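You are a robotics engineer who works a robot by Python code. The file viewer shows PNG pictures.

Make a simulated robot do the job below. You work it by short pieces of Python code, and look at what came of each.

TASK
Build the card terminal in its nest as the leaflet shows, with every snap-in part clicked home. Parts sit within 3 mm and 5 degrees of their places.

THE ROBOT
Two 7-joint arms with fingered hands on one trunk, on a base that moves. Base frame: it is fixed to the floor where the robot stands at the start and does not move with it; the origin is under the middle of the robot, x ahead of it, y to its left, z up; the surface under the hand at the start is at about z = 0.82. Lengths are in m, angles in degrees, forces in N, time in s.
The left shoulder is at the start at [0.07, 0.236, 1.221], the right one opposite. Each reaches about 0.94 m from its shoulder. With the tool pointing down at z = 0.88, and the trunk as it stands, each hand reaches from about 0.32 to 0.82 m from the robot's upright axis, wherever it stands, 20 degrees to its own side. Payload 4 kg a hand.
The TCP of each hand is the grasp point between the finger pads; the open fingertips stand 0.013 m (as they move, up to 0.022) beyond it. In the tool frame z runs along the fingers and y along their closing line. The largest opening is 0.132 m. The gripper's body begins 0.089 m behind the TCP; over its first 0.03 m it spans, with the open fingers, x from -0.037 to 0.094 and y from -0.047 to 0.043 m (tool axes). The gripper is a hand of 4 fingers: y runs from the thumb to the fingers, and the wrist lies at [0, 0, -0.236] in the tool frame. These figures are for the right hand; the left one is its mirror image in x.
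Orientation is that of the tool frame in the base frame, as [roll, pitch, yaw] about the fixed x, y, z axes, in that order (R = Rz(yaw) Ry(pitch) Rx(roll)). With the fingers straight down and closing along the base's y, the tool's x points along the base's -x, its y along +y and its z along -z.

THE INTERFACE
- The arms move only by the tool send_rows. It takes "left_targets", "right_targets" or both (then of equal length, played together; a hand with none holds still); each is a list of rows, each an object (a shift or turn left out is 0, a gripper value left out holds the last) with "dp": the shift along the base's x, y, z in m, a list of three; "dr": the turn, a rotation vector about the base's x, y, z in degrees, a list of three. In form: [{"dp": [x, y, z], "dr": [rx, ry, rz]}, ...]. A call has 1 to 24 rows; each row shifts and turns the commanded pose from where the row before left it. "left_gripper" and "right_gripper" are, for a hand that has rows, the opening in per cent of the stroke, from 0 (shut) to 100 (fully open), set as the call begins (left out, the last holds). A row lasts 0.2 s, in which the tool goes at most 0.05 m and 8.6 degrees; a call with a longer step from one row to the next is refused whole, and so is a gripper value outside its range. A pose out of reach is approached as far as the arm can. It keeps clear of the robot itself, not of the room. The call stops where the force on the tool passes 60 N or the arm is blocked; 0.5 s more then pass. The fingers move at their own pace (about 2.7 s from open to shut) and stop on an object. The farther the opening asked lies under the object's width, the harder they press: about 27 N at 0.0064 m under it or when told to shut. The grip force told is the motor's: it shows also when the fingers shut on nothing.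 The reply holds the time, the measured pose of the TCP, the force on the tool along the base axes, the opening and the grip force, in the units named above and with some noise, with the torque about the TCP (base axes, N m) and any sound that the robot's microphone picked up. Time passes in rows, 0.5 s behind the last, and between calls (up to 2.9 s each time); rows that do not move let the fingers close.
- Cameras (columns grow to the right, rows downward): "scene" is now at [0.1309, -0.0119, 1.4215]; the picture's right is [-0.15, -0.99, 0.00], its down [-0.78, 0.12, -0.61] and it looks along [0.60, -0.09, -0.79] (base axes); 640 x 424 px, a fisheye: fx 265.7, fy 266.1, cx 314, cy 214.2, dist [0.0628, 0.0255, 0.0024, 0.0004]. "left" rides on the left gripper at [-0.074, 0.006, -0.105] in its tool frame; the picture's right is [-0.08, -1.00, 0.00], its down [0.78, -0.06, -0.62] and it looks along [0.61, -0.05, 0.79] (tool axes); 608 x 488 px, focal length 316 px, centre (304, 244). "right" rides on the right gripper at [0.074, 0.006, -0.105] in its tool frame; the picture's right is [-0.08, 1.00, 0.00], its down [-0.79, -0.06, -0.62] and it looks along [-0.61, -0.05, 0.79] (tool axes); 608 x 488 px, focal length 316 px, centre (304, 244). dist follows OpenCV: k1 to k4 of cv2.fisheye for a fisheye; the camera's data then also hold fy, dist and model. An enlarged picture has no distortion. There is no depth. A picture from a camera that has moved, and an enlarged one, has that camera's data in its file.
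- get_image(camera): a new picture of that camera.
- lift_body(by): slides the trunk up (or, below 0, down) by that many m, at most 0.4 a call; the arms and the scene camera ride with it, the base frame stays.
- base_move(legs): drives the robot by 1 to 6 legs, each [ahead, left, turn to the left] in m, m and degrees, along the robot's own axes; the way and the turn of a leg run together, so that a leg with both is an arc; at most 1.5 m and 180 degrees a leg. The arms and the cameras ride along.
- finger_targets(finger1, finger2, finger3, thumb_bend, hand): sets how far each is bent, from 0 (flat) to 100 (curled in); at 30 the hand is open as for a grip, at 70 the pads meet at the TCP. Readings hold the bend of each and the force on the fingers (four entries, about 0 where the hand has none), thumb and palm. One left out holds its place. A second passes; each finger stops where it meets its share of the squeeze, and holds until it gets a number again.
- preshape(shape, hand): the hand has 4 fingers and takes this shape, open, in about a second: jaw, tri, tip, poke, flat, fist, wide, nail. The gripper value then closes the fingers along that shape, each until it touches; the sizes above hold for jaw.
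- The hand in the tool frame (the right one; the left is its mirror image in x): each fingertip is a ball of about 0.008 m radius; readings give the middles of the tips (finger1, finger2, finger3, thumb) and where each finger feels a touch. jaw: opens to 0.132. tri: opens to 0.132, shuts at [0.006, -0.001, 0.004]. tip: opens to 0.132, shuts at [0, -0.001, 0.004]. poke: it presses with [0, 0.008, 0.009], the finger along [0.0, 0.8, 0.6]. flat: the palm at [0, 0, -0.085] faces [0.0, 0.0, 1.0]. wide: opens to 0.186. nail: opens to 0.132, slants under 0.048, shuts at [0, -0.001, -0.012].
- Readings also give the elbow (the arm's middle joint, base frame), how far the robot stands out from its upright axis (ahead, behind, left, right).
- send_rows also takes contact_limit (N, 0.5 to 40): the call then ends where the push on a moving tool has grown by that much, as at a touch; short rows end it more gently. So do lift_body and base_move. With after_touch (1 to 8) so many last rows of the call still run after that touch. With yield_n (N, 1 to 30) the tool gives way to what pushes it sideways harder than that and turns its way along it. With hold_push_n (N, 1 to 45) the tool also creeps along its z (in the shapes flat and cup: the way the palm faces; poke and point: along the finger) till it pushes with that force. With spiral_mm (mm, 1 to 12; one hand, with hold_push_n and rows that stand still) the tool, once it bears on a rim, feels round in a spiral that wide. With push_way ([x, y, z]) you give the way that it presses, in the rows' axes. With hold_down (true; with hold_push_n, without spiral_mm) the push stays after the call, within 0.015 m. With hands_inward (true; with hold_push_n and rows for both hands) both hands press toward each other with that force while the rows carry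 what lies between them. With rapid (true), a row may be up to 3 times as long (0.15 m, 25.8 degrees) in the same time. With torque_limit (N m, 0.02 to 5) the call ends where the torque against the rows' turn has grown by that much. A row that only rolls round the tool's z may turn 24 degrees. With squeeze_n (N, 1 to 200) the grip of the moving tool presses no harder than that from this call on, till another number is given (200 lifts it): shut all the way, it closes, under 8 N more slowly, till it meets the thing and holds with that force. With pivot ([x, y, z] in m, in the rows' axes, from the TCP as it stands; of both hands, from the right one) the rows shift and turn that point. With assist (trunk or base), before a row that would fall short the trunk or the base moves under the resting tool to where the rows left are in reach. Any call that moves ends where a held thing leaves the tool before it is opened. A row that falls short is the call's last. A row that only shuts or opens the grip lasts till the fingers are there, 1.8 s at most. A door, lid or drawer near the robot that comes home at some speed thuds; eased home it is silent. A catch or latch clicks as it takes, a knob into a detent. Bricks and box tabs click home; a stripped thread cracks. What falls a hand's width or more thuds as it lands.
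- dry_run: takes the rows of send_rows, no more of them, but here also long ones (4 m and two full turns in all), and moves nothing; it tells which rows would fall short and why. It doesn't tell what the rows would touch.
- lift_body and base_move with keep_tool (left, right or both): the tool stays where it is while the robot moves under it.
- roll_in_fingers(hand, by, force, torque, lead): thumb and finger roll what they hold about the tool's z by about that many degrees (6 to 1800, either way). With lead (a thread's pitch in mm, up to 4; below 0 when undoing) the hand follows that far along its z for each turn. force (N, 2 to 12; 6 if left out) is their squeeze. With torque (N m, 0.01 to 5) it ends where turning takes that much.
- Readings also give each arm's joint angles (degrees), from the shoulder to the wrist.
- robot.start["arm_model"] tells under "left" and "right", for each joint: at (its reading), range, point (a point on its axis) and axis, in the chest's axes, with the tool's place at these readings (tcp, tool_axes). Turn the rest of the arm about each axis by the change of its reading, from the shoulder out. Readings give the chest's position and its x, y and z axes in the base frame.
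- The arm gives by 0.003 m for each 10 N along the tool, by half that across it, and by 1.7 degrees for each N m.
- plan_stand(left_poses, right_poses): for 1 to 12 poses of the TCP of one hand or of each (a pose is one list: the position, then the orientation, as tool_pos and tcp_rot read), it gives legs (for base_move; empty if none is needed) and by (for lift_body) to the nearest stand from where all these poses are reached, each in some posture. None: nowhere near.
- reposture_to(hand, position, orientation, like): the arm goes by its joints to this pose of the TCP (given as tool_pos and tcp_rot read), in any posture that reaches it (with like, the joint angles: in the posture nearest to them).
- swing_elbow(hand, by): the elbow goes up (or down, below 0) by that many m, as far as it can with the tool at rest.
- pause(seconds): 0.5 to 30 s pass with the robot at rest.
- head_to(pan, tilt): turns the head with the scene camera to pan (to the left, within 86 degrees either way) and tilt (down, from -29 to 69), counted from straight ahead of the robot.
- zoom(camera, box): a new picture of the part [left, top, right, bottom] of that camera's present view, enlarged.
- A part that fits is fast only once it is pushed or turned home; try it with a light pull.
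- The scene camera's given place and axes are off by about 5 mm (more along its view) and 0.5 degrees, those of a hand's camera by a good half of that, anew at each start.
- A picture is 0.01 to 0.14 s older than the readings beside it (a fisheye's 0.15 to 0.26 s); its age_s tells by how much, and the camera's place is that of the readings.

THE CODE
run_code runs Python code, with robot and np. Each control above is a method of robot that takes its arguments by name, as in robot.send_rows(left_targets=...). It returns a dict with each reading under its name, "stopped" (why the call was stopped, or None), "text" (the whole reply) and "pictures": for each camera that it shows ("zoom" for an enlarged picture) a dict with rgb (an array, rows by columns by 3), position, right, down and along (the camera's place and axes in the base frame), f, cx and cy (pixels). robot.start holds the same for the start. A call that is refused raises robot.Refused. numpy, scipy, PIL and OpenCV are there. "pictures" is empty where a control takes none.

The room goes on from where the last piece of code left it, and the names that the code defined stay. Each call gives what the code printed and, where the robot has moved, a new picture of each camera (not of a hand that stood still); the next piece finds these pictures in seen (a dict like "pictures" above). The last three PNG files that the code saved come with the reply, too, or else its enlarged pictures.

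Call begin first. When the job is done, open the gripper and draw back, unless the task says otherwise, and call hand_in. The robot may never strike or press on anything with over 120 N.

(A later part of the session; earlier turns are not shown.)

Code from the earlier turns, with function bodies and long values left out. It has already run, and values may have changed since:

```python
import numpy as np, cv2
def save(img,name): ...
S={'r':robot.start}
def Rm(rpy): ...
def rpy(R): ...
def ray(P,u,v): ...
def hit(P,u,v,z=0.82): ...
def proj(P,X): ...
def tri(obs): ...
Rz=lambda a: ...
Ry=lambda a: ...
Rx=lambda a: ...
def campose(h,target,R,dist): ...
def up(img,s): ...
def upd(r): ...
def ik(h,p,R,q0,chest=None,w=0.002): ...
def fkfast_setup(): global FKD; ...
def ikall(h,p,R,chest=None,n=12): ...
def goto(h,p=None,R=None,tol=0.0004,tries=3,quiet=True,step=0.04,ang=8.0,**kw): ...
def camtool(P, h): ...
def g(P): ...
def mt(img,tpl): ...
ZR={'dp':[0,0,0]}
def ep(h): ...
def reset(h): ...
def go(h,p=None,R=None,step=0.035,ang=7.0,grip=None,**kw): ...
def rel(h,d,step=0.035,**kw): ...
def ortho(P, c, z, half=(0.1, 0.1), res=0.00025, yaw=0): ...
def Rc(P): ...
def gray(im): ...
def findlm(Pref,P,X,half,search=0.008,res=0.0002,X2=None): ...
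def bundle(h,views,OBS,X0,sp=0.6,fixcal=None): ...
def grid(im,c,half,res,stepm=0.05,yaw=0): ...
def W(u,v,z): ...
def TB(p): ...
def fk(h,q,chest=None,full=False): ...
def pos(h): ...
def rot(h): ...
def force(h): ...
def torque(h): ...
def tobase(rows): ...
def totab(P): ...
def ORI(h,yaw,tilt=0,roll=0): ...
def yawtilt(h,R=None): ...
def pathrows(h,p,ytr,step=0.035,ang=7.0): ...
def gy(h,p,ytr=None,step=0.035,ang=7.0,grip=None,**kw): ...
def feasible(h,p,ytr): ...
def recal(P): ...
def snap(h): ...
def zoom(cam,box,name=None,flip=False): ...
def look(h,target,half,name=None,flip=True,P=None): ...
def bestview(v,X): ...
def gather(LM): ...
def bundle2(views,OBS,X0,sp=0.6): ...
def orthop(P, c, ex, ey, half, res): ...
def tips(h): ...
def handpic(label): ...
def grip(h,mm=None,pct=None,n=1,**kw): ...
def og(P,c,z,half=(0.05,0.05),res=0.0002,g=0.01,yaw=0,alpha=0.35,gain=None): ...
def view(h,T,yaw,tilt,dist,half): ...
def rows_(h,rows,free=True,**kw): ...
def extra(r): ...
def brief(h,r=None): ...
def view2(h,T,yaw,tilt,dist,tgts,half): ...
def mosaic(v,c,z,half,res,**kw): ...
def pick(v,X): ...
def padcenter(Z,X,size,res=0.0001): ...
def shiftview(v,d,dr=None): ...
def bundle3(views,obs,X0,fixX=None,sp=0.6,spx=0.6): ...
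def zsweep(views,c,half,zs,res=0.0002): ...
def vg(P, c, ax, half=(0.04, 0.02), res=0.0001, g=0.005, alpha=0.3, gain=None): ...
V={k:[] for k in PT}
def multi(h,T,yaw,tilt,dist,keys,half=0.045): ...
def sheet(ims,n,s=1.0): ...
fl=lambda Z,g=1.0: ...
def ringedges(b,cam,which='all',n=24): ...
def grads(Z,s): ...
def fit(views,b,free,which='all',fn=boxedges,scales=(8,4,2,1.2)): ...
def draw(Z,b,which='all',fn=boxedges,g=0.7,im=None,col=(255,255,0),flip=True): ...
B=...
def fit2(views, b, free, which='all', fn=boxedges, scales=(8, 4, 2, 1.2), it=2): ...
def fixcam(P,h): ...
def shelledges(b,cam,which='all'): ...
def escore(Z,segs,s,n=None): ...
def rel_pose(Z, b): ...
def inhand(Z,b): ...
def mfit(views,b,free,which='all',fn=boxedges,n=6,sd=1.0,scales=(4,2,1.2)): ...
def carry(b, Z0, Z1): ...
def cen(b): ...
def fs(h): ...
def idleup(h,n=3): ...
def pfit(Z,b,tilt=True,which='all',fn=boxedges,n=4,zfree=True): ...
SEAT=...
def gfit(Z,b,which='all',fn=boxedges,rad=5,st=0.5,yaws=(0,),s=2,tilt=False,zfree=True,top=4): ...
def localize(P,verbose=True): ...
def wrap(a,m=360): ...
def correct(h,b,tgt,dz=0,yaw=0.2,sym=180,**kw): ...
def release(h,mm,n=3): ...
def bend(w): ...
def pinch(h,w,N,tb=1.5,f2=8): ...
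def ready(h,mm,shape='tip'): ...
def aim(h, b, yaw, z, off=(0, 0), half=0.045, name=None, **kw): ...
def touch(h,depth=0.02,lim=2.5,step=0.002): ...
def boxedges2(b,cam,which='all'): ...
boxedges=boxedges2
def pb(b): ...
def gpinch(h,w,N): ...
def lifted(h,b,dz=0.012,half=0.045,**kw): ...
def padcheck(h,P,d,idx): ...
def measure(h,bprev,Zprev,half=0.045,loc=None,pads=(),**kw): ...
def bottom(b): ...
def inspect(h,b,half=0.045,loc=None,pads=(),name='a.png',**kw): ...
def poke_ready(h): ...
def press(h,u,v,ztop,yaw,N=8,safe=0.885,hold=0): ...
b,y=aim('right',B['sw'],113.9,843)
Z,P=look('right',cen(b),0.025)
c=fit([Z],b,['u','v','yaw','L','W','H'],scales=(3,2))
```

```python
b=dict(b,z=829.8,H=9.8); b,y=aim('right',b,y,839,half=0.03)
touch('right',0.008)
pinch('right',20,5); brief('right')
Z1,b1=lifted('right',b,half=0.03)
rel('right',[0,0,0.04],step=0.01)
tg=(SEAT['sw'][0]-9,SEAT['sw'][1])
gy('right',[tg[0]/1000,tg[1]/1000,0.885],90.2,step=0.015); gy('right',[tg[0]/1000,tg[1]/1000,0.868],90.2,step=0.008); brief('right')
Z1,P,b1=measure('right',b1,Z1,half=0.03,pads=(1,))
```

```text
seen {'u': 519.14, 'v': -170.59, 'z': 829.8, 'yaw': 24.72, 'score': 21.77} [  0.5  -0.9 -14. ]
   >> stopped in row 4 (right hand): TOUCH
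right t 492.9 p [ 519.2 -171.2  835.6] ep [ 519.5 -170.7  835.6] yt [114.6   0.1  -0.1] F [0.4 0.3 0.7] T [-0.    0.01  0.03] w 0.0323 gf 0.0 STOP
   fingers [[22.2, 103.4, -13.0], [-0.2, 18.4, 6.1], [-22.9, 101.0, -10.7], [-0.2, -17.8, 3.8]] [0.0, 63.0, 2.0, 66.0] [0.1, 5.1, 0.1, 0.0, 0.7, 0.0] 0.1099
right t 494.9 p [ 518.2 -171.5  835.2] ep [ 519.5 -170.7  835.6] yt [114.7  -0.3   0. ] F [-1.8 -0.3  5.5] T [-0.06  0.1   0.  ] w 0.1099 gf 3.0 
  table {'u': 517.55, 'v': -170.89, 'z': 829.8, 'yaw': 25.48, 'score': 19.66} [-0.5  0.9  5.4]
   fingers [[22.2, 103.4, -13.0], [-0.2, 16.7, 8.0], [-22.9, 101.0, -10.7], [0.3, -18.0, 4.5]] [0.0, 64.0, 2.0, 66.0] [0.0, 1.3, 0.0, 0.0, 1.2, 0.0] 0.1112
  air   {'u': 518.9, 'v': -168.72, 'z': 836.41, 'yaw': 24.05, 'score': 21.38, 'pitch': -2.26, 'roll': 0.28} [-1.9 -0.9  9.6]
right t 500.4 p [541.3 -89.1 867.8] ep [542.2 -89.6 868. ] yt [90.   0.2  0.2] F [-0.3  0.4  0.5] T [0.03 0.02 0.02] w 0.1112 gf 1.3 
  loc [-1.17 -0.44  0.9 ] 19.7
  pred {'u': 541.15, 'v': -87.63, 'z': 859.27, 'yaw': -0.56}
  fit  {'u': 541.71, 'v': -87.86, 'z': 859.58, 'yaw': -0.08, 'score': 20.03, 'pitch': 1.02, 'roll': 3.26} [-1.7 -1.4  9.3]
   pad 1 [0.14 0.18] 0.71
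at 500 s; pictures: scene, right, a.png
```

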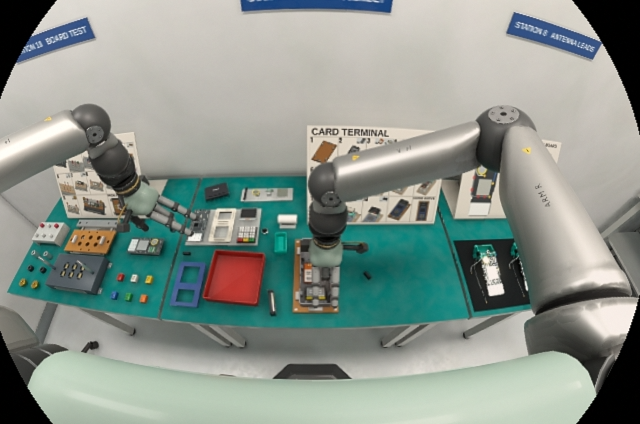

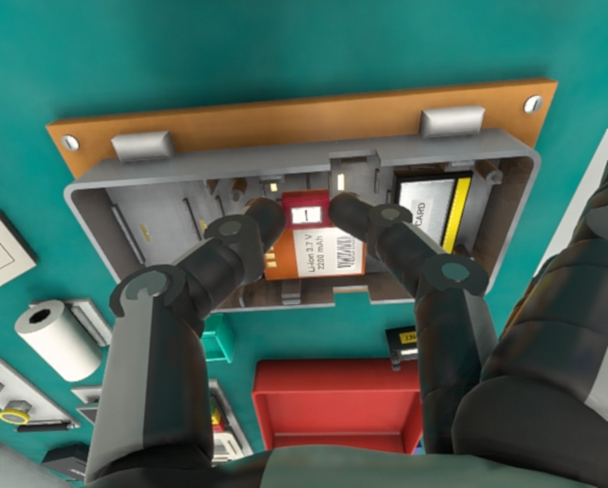

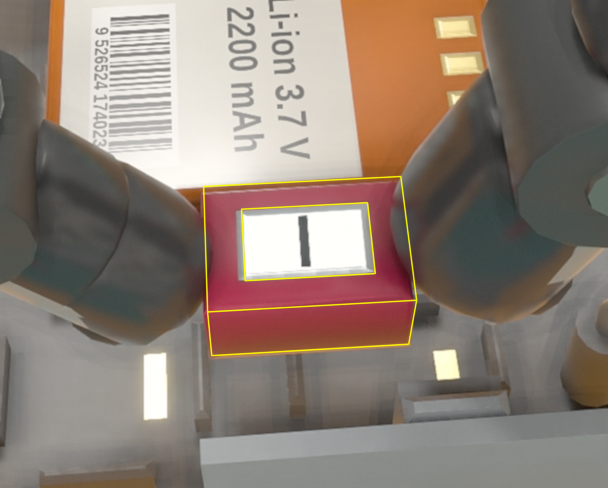

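```python
tg=(SEAT['sw'][0]-7.5,SEAT['sw'][1])
b1=gfit(Z1,dict(b1,pitch=0,roll=0),rad=1.5,s=3,tilt=False); print(pb(b1),inhand(Z1,b1))
correct('right',b1,tg,-7)
Z1,P,b1=measure('right',b1,Z1,half=0.03,s=3); print(bottom(b1))
correct('right',b1,tg,847-b1['z'],contact_limit=2); brief('right'); fs('right')
Z1,P,b1=measure('right',b1,Z1,half=0.03,s=3); print(bottom(b1))
```

```text
{'u': 541.58, 'v': -88.5, 'z': 860.73, 'yaw': -0.64, 'score': 22.22, 'pitch': 0.0, 'roll': 0.0} [-1.0167 -1.3111  8.1857]
  correct [ 2.42 -1.2  -7.  ] 0.84
  loc [-0.76 -0.09  0.06] 19.8
  pred {'u': 544.35, 'v': -89.18, 'z': 852.4, 'yaw': 0.19}
  fit  {'u': 544.4, 'v': -88.2, 'z': 850.54, 'yaw': 0.56, 'score': 25.32, 'pitch': 0.16, 'roll': -0.07} [-2.  -1.4 10. ]
[544.3881 -88.2037 845.64  ]
  correct [-0.4  -1.5  -3.54] -0.36
right t 502.1 p [544.2 -91.5 856.5] ep [544.  -92.1 857. ] yt [91.   0.1 -0. ] F [-0.1 -0.5  0.2] T [-0.05 -0.03  0.03] w 0.1113 gf 1.5 
   fingers [[22.2, 103.4, -13.0], [0.2, 15.2, 8.6], [-22.2, 102.2, -12.2], [0.3, -18.0, 4.5]] [0.0, 64.0, 1.0, 66.0] [0.1, 1.3, 0.0, 0.0, 1.3, 0.1] 0.1113
  loc [-1.13 -0.08  0.59] 18.6
  pred {'u': 544.14, 'v': -89.95, 'z': 847.08, 'yaw': 0.49}
  fit  {'u': 544.08, 'v': -85.8, 'z': 840.56, 'yaw': 1.43, 'score': 24.5, 'pitch': 1.85, 'roll': 4.41} [-6.2 -1.4 16.6]
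[543.9128 -85.426  835.6756]
at 502 s; pictures: scene, right, a.png
```

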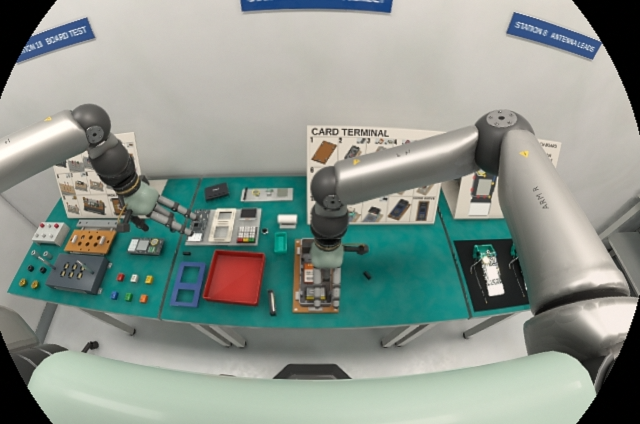

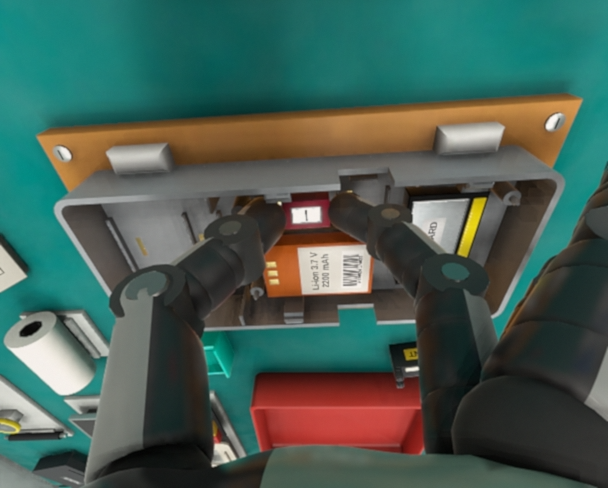

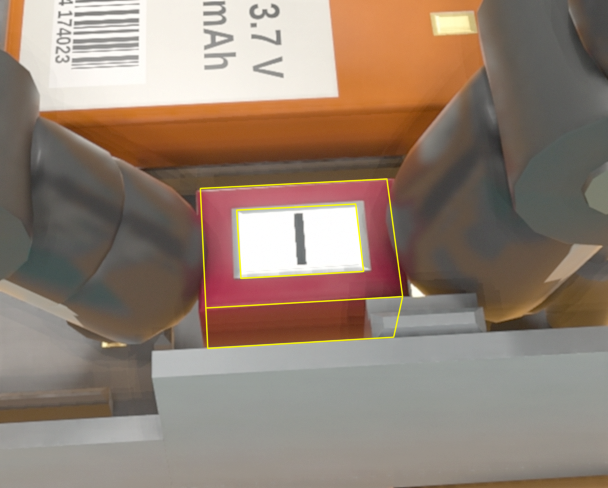

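```python
upd(robot.preshape(shape='wide',hand='left'))
def observer(T,yaw=-90,tilt=-10,dist=0.27,h='left'):
    p=campose(h,T,ORI(h,yaw,tilt),dist); ok,t=feasible(h,p,[yaw,tilt]); print('observer',p.round(3),ok or t)
    if ok: gy(h,p,[yaw,tilt])
    return ok
gy('left',[0.55,0.22,1.0],-90)
observer([0.545,-0.08,0.845])
def stereo(h,b,half=0.03,Zh=None,free=('u','v','z','yaw','pitch','roll'),loc=None,o=None,which='all',fn=None,rad=2):
    fn=fn or boxedges; o=o or ('left' if h=='right' else 'right'); vs=[]
    for c in (h,o):
        P=snap(c); Z,_=look(c,cen(b),half,P=P); d,s=(loc or localize)(P); shiftview([Z,P],d); vs.append(Z)
    C=[]; A=[np.array(fn(b,Z['position'],which)) for Z in vs]; rr=np.arange(-rad,rad+.01,0.5)
    for du in rr:
        for dv in rr:
            for dz in np.arange(-rad-1,rad+1.01,0.5): C.append((sum(escore(Z,a+np.array([du,dv,dz])/1000,3,n=8) for Z,a in zip(vs,A)),du,dv,dz))
    C.sort(reverse=True); picks=[]
    for c in C:
        if all(np.linalg.norm(np.subtract(c[1:],p[1:]))>0.9 for p in picks): picks.append(c)
        if len(picks)==3: break
    R=[fit(vs,dict(b,u=b['u']+du,v=b['v']+dv,z=b['z']+dz),list(free),which,fn,scales=(3,1.8)) for _,du,dv,dz in picks]
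    c=max(R,key=lambda c:c['score']); print('  stereo',pb(c),inhand(vs[0],c).round(1),'mid',bottom(c).round(2))
    save(np.hstack([draw(Z,c,which,fn) for Z in vs]),'a.png'); return vs[0],c
Z1,b1=stereo('right',dict(b1,u=544.1,v=-90.7,z=848.3,pitch=0,roll=0,yaw=0.5))
```

```text
observer [0.537 0.028 0.936] True
  loc [-1.13  0.15  0.66] 18.2
  loc [-0.36 -0.6  -0.86] 27.0
  stereo {'u': 544.06, 'v': -91.19, 'z': 849.28, 'yaw': -1.0, 'score': 18.8, 'pitch': -2.59, 'roll': 0.05} [-0.7 -1.4  8.1] mid [544.28 -91.19 844.39]
at 509 s; pictures: scene, left, a.png
```

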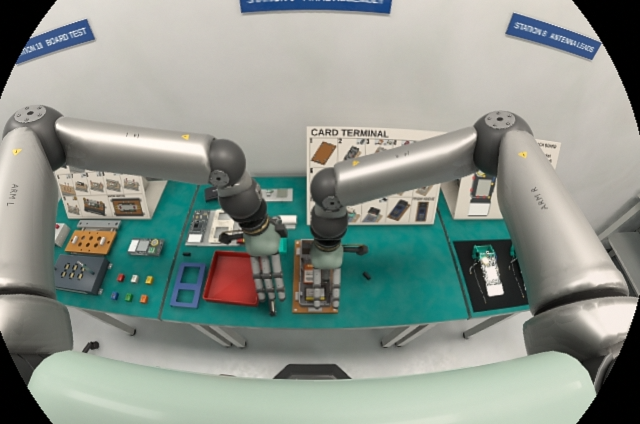

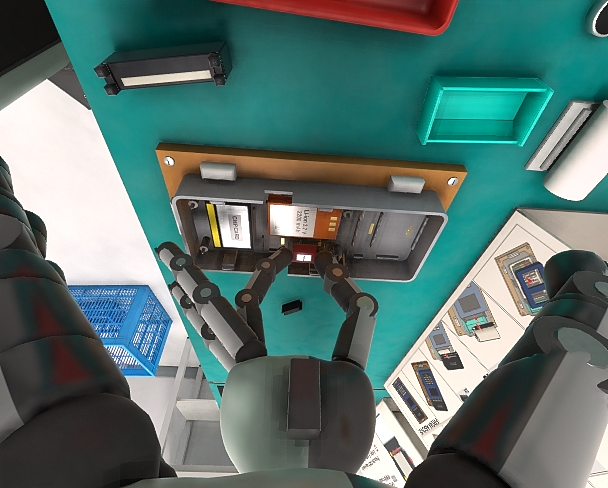

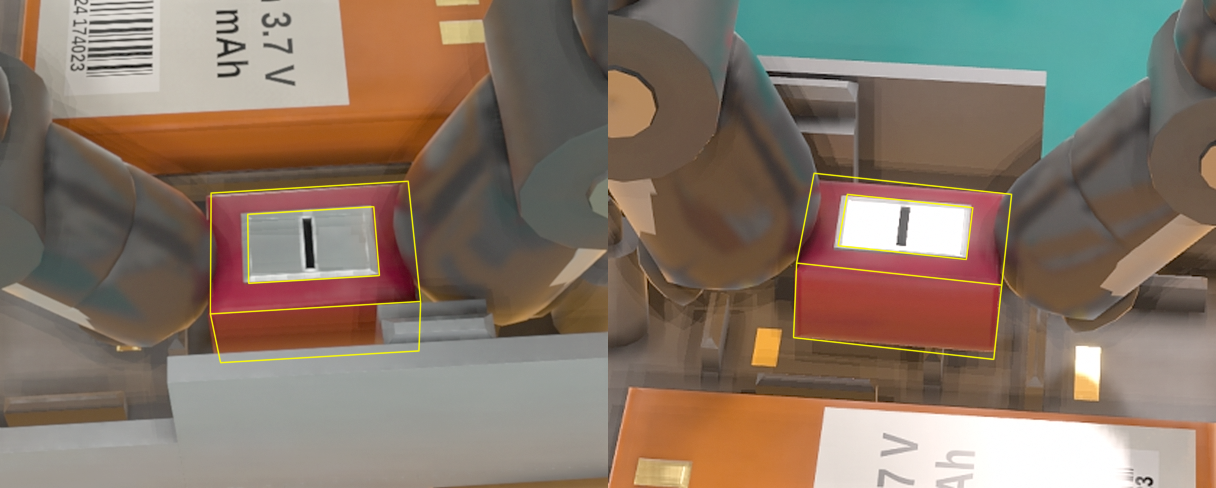

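```python
b1['H']=9.2
rel('right',[0,0,0.002]); 
rel('right',[0,0.0015,-0.005],step=0.003); brief('right')
Z1,b1=stereo('right',dict(b1,v=-89.8,z=846.3),rad=1.5)
```

```text
right t 510.8 p [543.7 -90.9 853.4] ep [543.7 -90.7 853.9] yt [91.  0. -0.] F [-1.   0.2  0.9] T [0.02 0.02 0.06] w 0.1108 gf 2.0 
  loc [-1.15 -0.86  0.29] 17.8
  loc [-0.16 -0.73 -0.91] 25.8
  stereo {'u': 544.33, 'v': -90.96, 'z': 848.14, 'yaw': 0.2, 'score': 18.12, 'pitch': -7.68, 'roll': 1.15} [-0.7 -1.8  5.6] mid [544.94 -90.86 843.58]
at 511 s; pictures: scene, right, a.png
```

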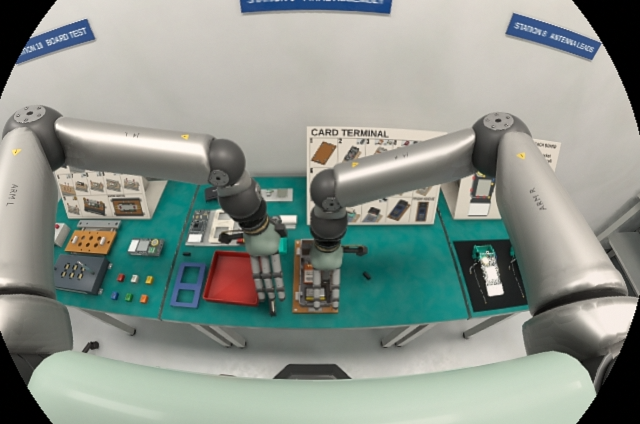

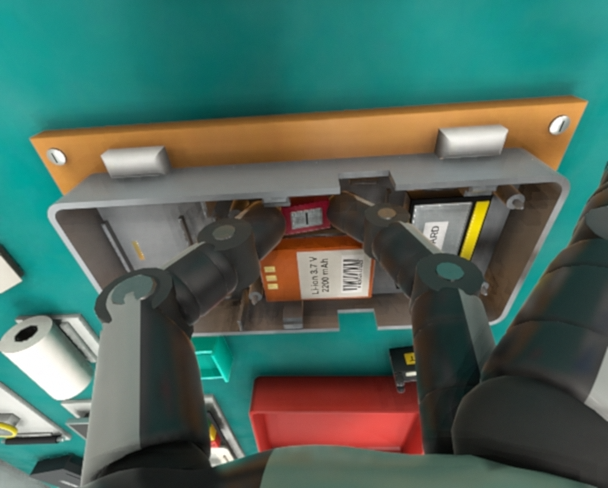

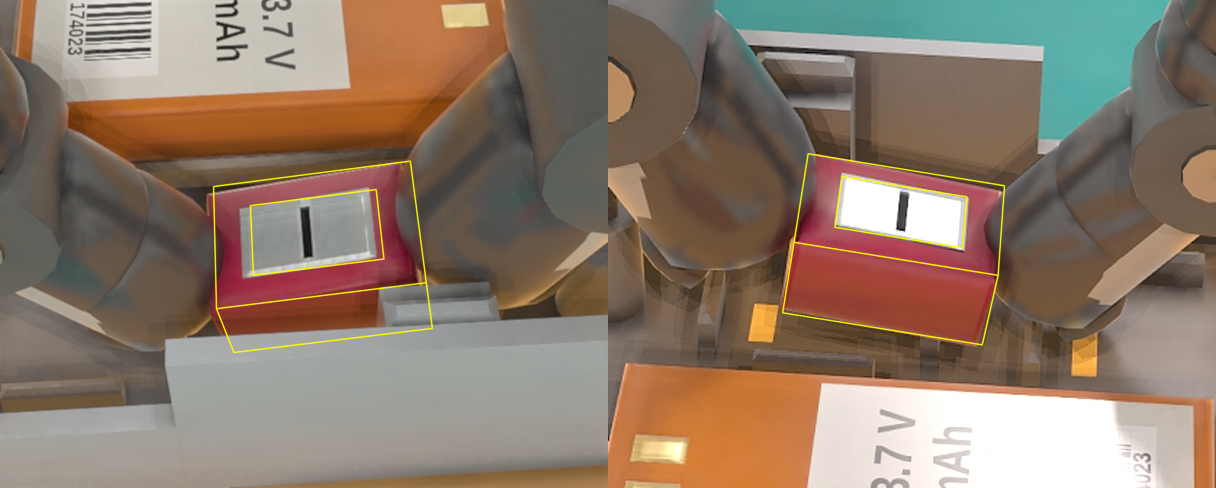

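```python
rel('right',[-0.002,0.0013,0.003]); brief('right'); fs('right')
Z1,b1=stereo('right',dict(b1,u=542.3,v=-89.7,z=850,pitch=-4,roll=0),rad=1.5)
```

```text
right t 511.6 p [542.  -88.9 856.2] ep [541.8 -89.4 856.8] yt [90.9  0.  -0. ] F [ 0.5  0.2 -1.2] T [ 0.   -0.02  0.  ] w 0.1102 gf 2.2 
   fingers [[22.2, 103.4, -13.0], [0.4, 14.6, 9.7], [-23.2, 104.6, -13.8], [-0.3, -19.0, 2.0]] [0.0, 64.0, 0.0, 63.0] [0.0, 2.0, 0.1, 0.1, 2.0, 0.0] 0.1102
  loc [-1.   -0.02 -0.2 ] 17.9
  loc [-0.36 -0.46 -0.61] 26.3
  stereo {'u': 542.1, 'v': -88.97, 'z': 850.64, 'yaw': -0.0, 'score': 20.4, 'pitch': -7.33, 'roll': 1.15} [-0.6 -1.2  5.7] mid [542.69 -88.88 846.07]
at 512 s; pictures: scene, a.png
```

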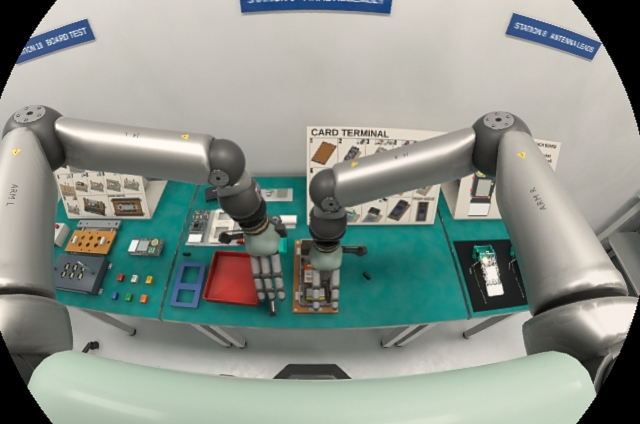

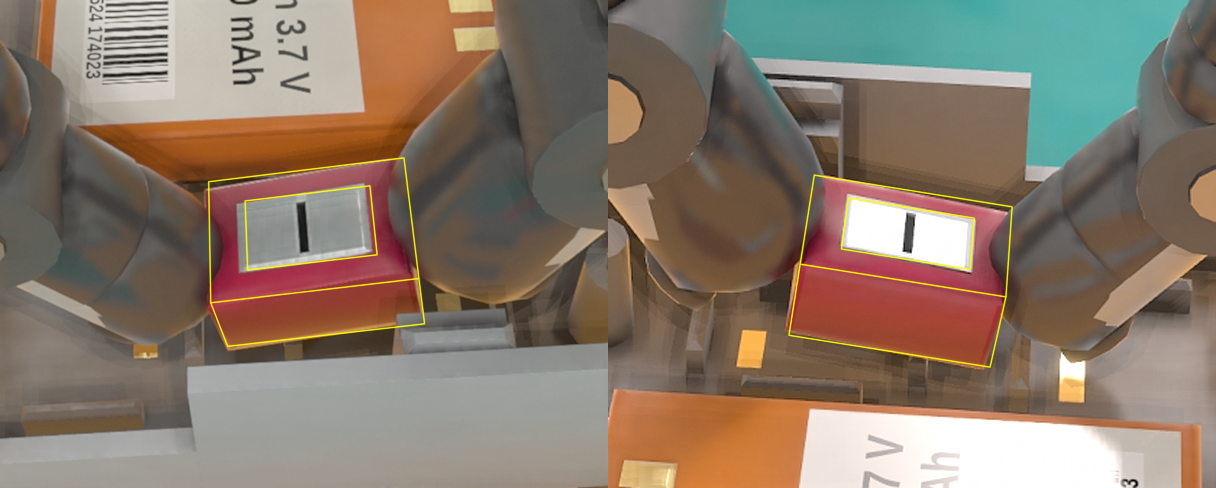

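```python
rel('right',[0,-0.0007,-0.002]); brief('right')
grip('right',25,n=3); fs('right')
rel('right',[0,0,0.02],step=0.005); grip('right',70,n=4)
Z1,b1=stereo('right',dict(b1,u=543,v=-89.7,z=844.5,pitch=10,roll=0),rad=2.5)
```

```text
right t 512.3 p [541.5 -91.  853.9] ep [541.7 -90.2 854.7] yt [91.  0. -0.] F [ 0.3 -1.1 -0.3] T [ 0.01 -0.02  0.  ] w 0.1102 gf 2.2 
   fingers [[23.6, 103.3, -11.8], [0.0, 20.9, 5.5], [-23.1, 103.0, -12.0], [-0.2, -24.8, 2.9]] [1.0, 62.0, 0.0, 60.0] [0.1, 0.0, 0.1, 0.0, 7.3, 0.0] 0.0288
  loc [-0.95 -0.04  0.36] 19.6
  loc [-0.62 -0.16 -0.29] 27.2
  stereo {'u': 546.97, 'v': -89.73, 'z': 845.76, 'yaw': 0.41, 'score': 20.45, 'pitch': 17.36, 'roll': 0.96} [-1.1 -5.9 28.9] mid [545.6  -89.67 841.37]
at 518 s; pictures: scene, right, a.png
```

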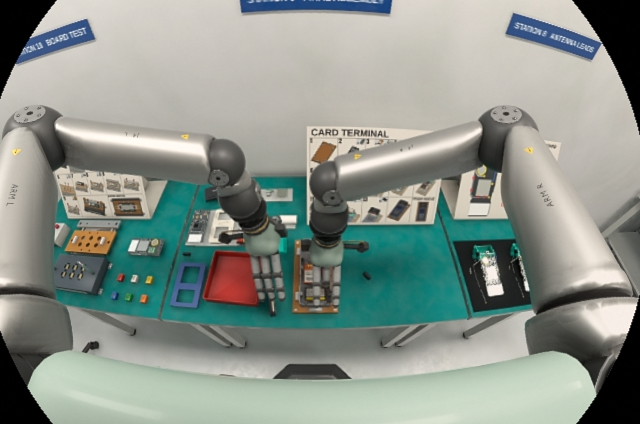

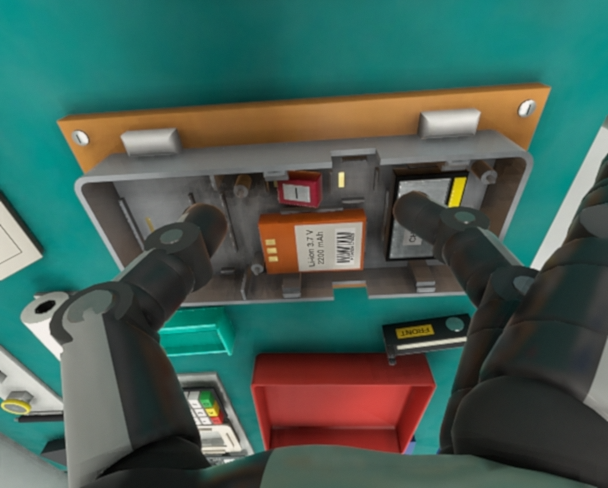

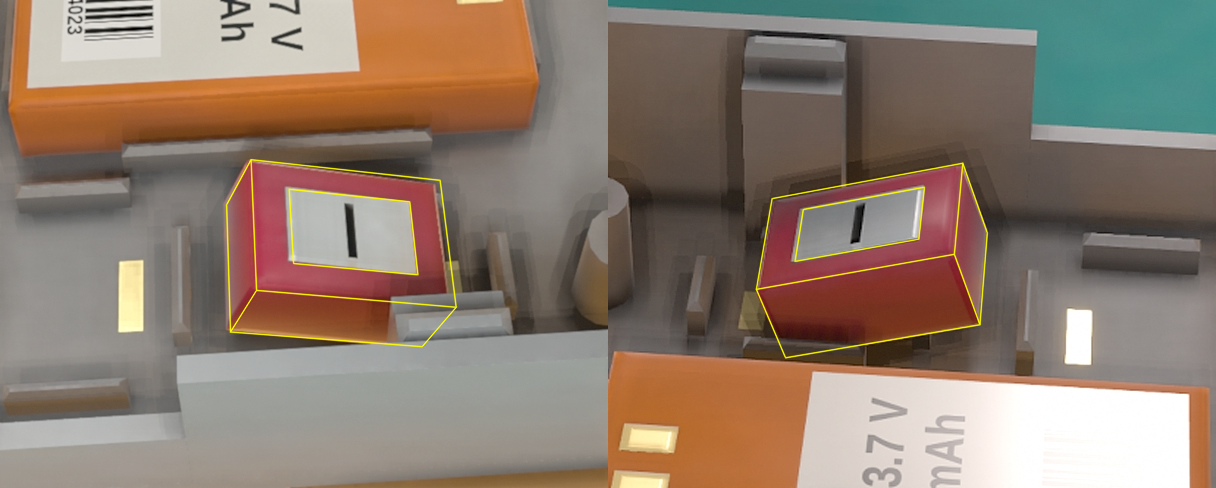

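```python
fs('right'); fy=tips('right')[1][1]
off=Z1['ep']-ep('right'); print(off*1000,fy)
gy('right',np.array([0.523+fy,-0.0897,0.870])-off,90.2,step=0.01)
r=gy('right',np.array([0.523+fy,-0.0897,0.8535])-off,90.2,step=0.003,contact_limit=2); brief('right')
r=rel('right',[0.012,0,0],step=0.001,contact_limit=2.5); brief('right'); fs('right')
Z1,b1=stereo('right',dict(b1,u=551,v=-89.7,z=843.5,pitch=5,roll=0),rad=2)
```

```text
fingers [[23.6, 103.3, -11.8], [0.3, 42.6, 6.3], [-23.1, 103.0, -12.0], [0.2, -44.0, 2.9]] [1.0, 49.0, 0.0, 49.0] [0.0, 0.0, 0.0, 0.1, 0.0, 0.1] 0.0698
[-0.8933 -0.6893 -0.0263] 0.0426
right t 520.7 p [566.3 -88.7 854. ] ep [566.5 -89.  853.6] yt [89.9  0.1  0. ] F [-0.6  0.1 -0.1] T [ 0.    0.   -0.04] w 0.07 gf 0.1 
right t 523.7 p [578.3 -90.7 854. ] ep [578.5 -89.2 853.6] yt [90.   0.1  0. ] F [-0.5  0.1 -0.2] T [0.02 0.02 0.  ] w 0.07 gf 0.1 
   fingers [[23.6, 103.3, -11.8], [0.3, 42.6, 6.3], [-23.1, 103.0, -12.0], [0.2, -44.0, 2.9]] [1.0, 49.0, 0.0, 49.0] [0.0, 0.1, 0.1, 0.0, 0.0, 0.1] 0.07
  loc [-0.49 -0.35  0.59] 13.5
  loc [-0.44 -0.42 -0.55] 26.9
  stereo {'u': 552.91, 'v': -88.31, 'z': 846.67, 'yaw': -0.65, 'score': 19.48, 'pitch': 9.85, 'roll': -3.19} [-2.1 25.   7.5] mid [552.12 -88.55 842.14]
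at 524 s; pictures: scene, right, a.png
```

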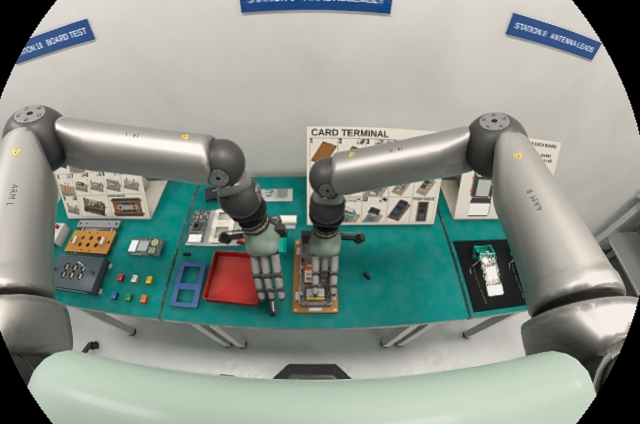

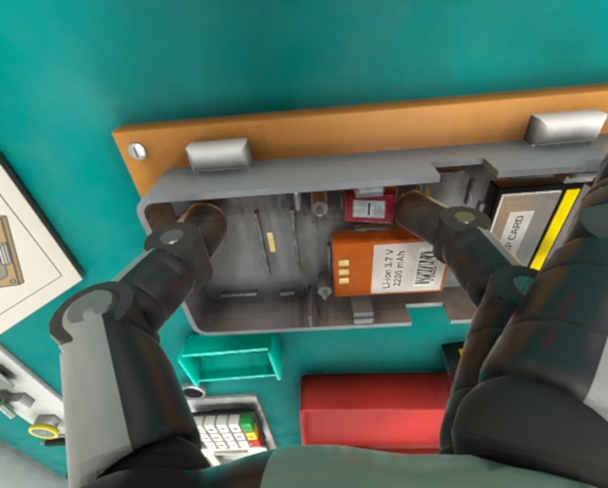

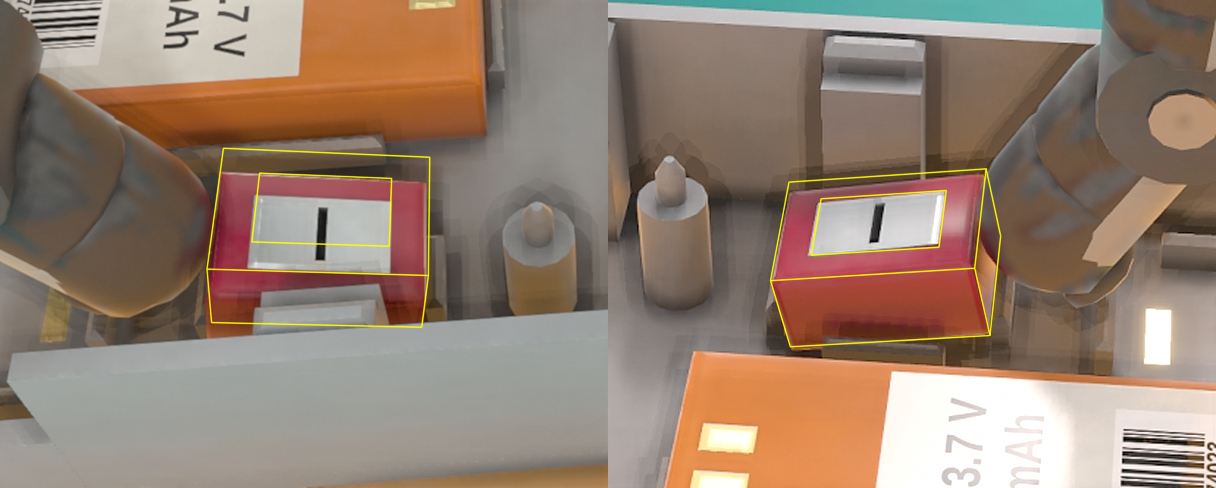

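```python
rel('right',[-0.003,0,0]); rel('right',[0,0,0.02],step=0.005); gy('right',[0.5515,-0.0897,0.875],90.2)
Z1,b1=stereo('right',dict(b1,u=552,v=-89.7,z=843.5,pitch=5,roll=0,yaw=0),rad=2)
```

```text
loc [-0.44 -0.95  0.05] 20.1
  loc [ 0.09 -0.58 -0.43] 27.7
  stereo {'u': 551.97, 'v': -90.09, 'z': 843.34, 'yaw': 0.25, 'score': 19.83, 'pitch': -1.87, 'roll': 2.39} [-1.2 -1.2 31.8] mid [552.12 -89.9  838.75]
at 527 s; pictures: scene, right, a.png
```

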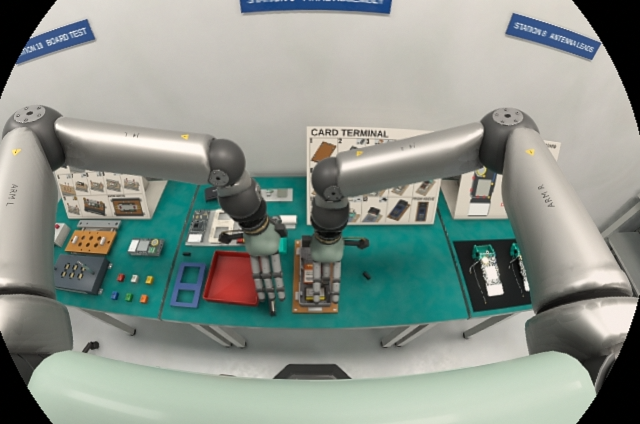

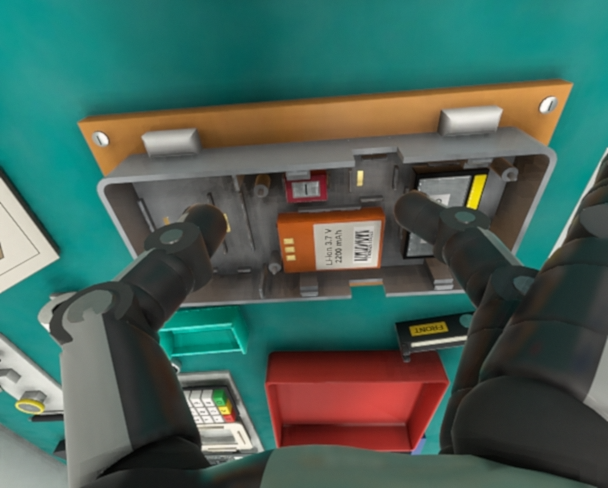

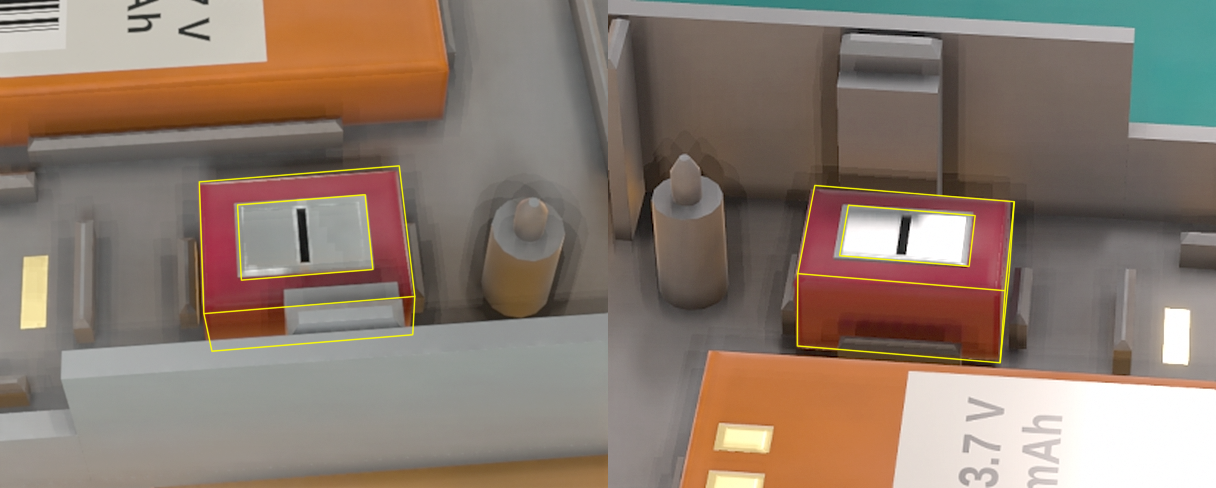

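```python
def fpress(h,u,v,ztop,yaw,N=7,digit=1,off=np.zeros(3),safe=None):
    R=ORI(h,yaw); t=tips(h)[digit].copy(); t[1]+=0.002*np.sign(t[1]); zt=t[2]+0.009; t[2]=0; p=np.array([u/1000,v/1000,0])-R@t-off
    gy(h,[p[0],p[1],safe or max(ep(h)[2],ztop/1000+zt+0.015)],yaw,step=0.02)
    gy(h,[p[0],p[1],ztop/1000+zt+0.005],yaw,step=0.005,contact_limit=3)
    r=rel(h,[0,0,-0.014],step=0.001,contact_limit=N); brief(h); heard='heard' in r['text']
    print('   ',S['r'][h+'_finger forces'],[l for l in r['text'].split('\n') if l.startswith(h+'_touch')])
    rel(h,[0,0,0.012],step=0.004); return heard
grip('right',45,n=3); fs('right')
print(fpress('right',551.7,-89.3,843,90.2))
gy('right',[0.5515,-0.0897,0.878],90.2); grip('right',70,n=3)
Z1,b1=stereo('right',dict(b1,z=842.5,pitch=0,roll=0),rad=1)
```

```text
fingers [[23.2, 99.8, -9.9], [-0.1, 30.1, 5.2], [-23.1, 103.0, -12.0], [0.1, -32.6, 2.4]] [2.0, 57.0, 0.0, 56.0] [0.1, 0.0, 0.0, 0.1, 0.0, 0.0] 0.0452
   >> heard: snap | stopped in row 11 (right hand): TOUCH
right t 532.8 p [582.8 -90.3 856.7] ep [583.7 -89.2 856.7] yt [90.4  0.2  0.5] F [-0.1  0.2  3.6] T [0.02 0.06 0.03] w 0.0448 gf 0.0 STOP
    [0.0, 3.4, 0.0, 0.0, 0.0, 0.1] ['right_touch: [-, [-0.0008, 0.0302, 0.0149], -, -]']
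True
  loc [-0.42 -0.03 -0.17] 19.5
  loc [-0.93 -0.33 -0.19] 27.3
  stereo {'u': 551.52, 'v': -89.8, 'z': 843.54, 'yaw': -0.65, 'score': 19.85, 'pitch': 0.25, 'roll': 2.71} [ 0.2 -1.2 33.3] mid [551.5  -89.58 838.94]
at 536 s; pictures: scene, a.png
```

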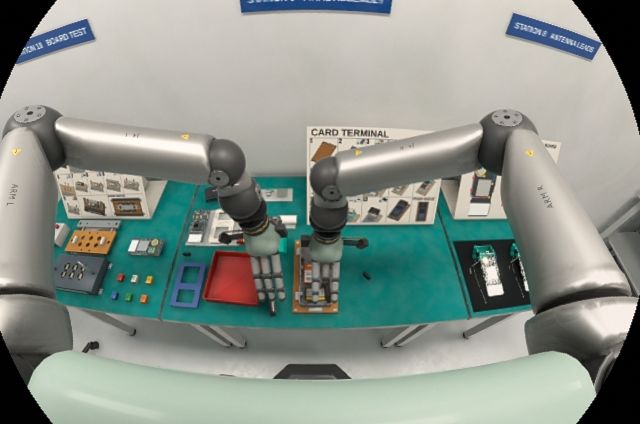

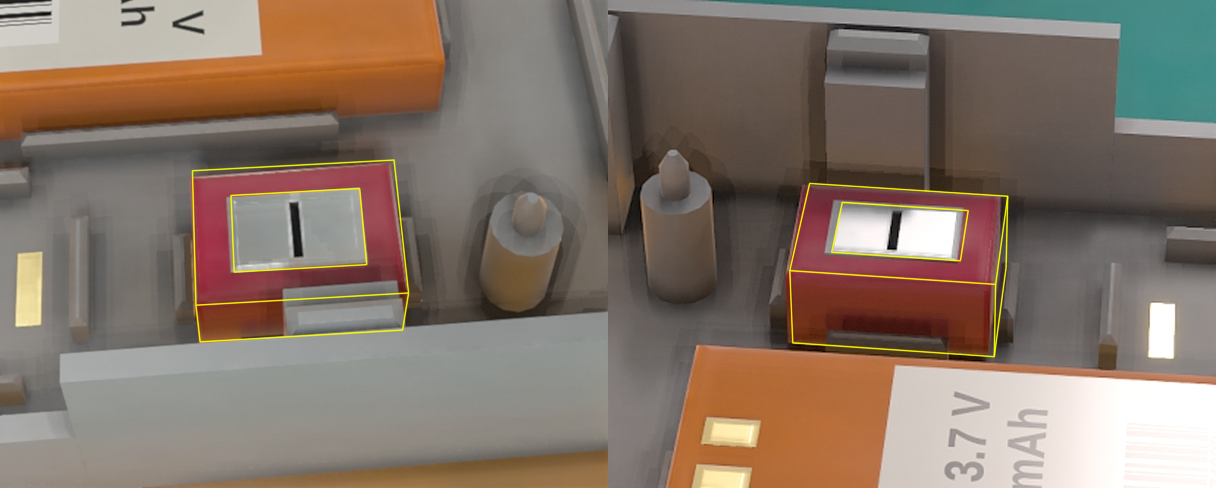

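```python
gy('right',[0.55,-0.12,0.93],90); upd(robot.preshape(shape='wide',hand='right')); gy('right',[0.53,-0.30,0.97],90)
_ring=ringedges
def circ(b,cam,which='all'):
    out=[]
    for D,dz in b['circs']: out+=_ring(dict(b,L=D,z=b['z']+dz),cam,'top',16)
    if which!='top':
        out+=_ring(dict(b),cam,'all',16)[16:]
    return out
ringedges=circ
Z=V['spk'][0]; c=fit(V['spk'][:1],dict(B['spk'],L=16.5,z=827.5),['u','v','L'],'top',_ring,(3,2)); print(c)
Z=V['spk'][1]; c2=fit(V['spk'][1:2],dict(B['spk'],L=16.5,z=827.5),['u','v','L'],'top',_ring,(3,2)); print(c2)
B['spk']=dict(u=688,v=89,z=827.5,yaw=0,L=20,H=7.5,circs=[(c['L'],0),(20,-0.5)])
gy('left',[0.62,0.10,0.96],-20); ready('left',32); print(feasible('left',[0.688,0.089,0.90],90))
gy('left',[0.688,0.089,0.92],90); r=gy('left',[0.688,0.089,0.868],90,step=0.012); print(r['left_joint angles'])
b,y=aim('left',B['spk'],90,846,half=0.025,fn=circ,name='a.png')
```

```text
{'u': np.float64(688.2362328997838), 'v': np.float64(88.92967902627869), 'z': 827.5, 'yaw': 0, 'L': np.float64(17.548302635308705), 'H': np.float64(-0.17819125048525775), 'score': np.float64(55.13118781866887)}
{'u': np.float64(687.702247950449), 'v': np.float64(89.52340857951557), 'z': 827.5, 'yaw': 0, 'L': np.float64(17.60621727263035), 'H': np.float64(-0.17819125048525775), 'score': np.float64(52.829261321511126)}
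   fingers [[-22.7, 101.1, -11.0], [-0.4, 24.1, 4.9], [23.5, 101.1, -10.5], [0.4, -26.2, 3.9]] [2.0, 61.0, 2.0, 60.0] [0.1, 0.0, 0.0, 0.1, 0.0, 0.0] 0.0321
(True, 'every row is in reach')
[90.3, 21.9, -112.9, 78.2, -67.8, 4.7, 147.3]
  seen {'u': 687.66, 'v': 90.71, 'z': 827.5, 'yaw': 0.0, 'score': 26.06} [  0.3   2.7 -41. ]
at 555 s; pictures: scene, right, left, a.png
```

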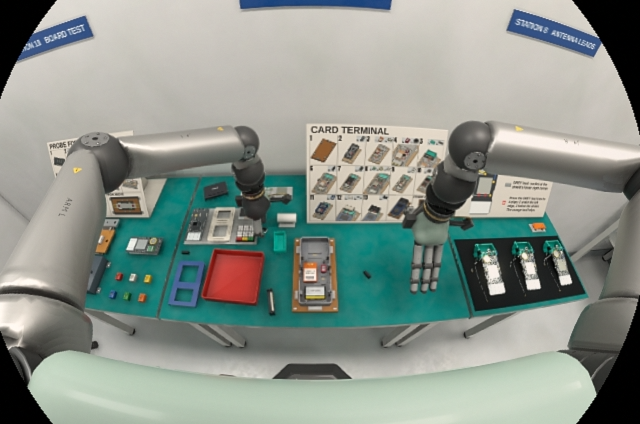

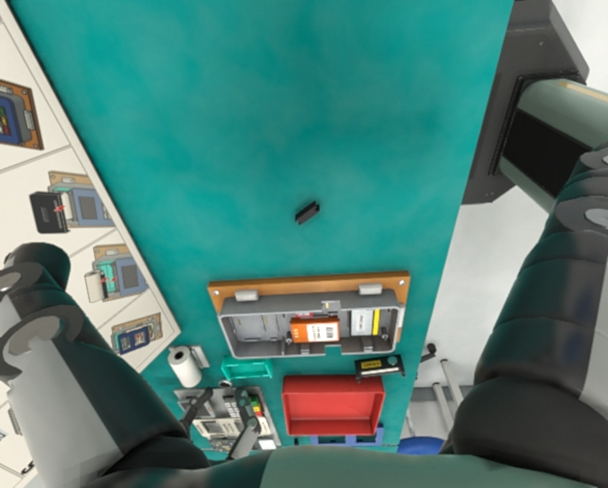

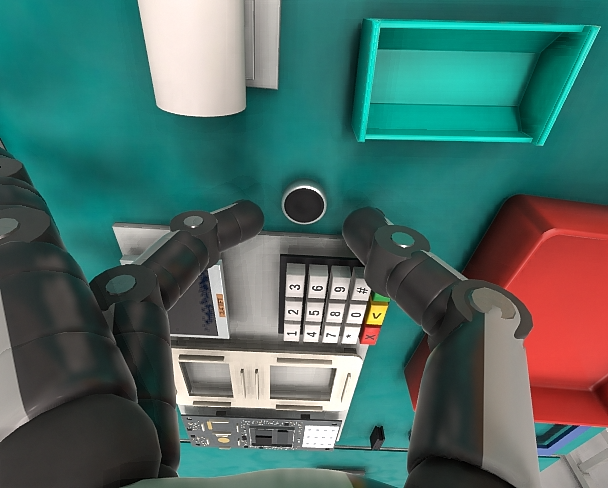

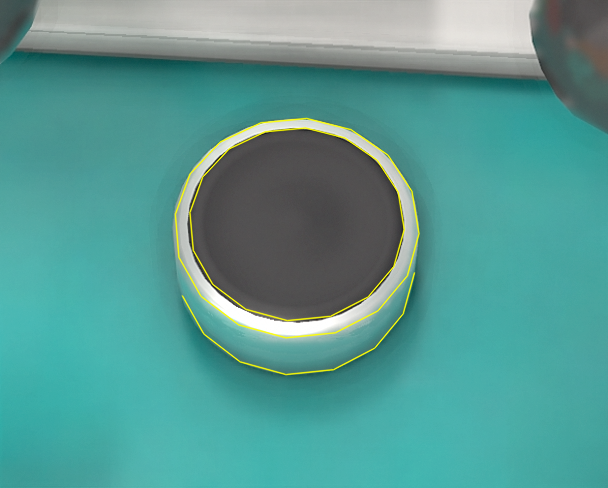

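```python
b=dict(b,z=828.3,H=8.2)
b,y=aim('left',b,90,839,half=0.025,fn=circ)
touch('left',0.008,3.5); fs('left')
gpinch('left',20,4); brief('left')
Z1,b1=lifted('left',b,half=0.025,fn=circ,tilt=False)
```

```text
seen {'u': 687.32, 'v': 90.1, 'z': 828.3, 'yaw': 0.0, 'score': 30.93} [ -0.3  -1.7 -16.1]
   >> stopped in row 5 (left hand): TOUCH
left t 556.9 p [690.1  90.2 834.2] ep [688.   90.  834.2] yt [89.8 -0.2  0.3] F [-0.5  0.1 -0.4] T [ 0.02  0.03 -0.03] w 0.0319 gf 0.1 STOP
   fingers [[-22.7, 101.1, -11.0], [-0.4, 24.1, 4.9], [23.5, 101.1, -10.5], [0.4, -26.2, 3.9]] [2.0, 61.0, 2.0, 60.0] [0.0, 0.1, 0.1, 0.2, 0.0, 0.1] 0.0319
   fingers [[-23.3, 89.1, -1.2], [0.0, 11.4, 3.9], [23.0, 86.7, -0.2], [0.1, -12.8, 3.0]] [14.0, 69.0, 18.0, 66.0] [0.0, 1.7, 0.0, 0.0, 2.8, 0.1] 0.0129
left t 558.6 p [689.5  89.8 835.3] ep [688.   90.  834.2] yt [89.8 -0.2  0.3] F [0.1 0.1 3.1] T [0.01 0.   0.  ] w 0.0129 gf 4.0 
  table {'u': 683.31, 'v': 90.36, 'z': 828.3, 'yaw': 0.0, 'score': 14.54} [ 0.5 -4.9  6.4]
   fingers [[-23.3, 89.1, -1.2], [0.7, 9.8, 3.6], [22.4, 86.0, -1.0], [-0.4, -12.7, 2.9]] [14.0, 70.0, 18.0, 67.0] [0.0, 1.9, 0.0, 0.0, 2.0, 0.0] 0.0113
  air   {'u': 682.6, 'v': 90.41, 'z': 838.47, 'yaw': -0.02, 'score': 13.65, 'pitch': -0.05, 'roll': -0.1} [ 1.1 -5.7  8. ]
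at 560 s; pictures: scene, left, a.png
```

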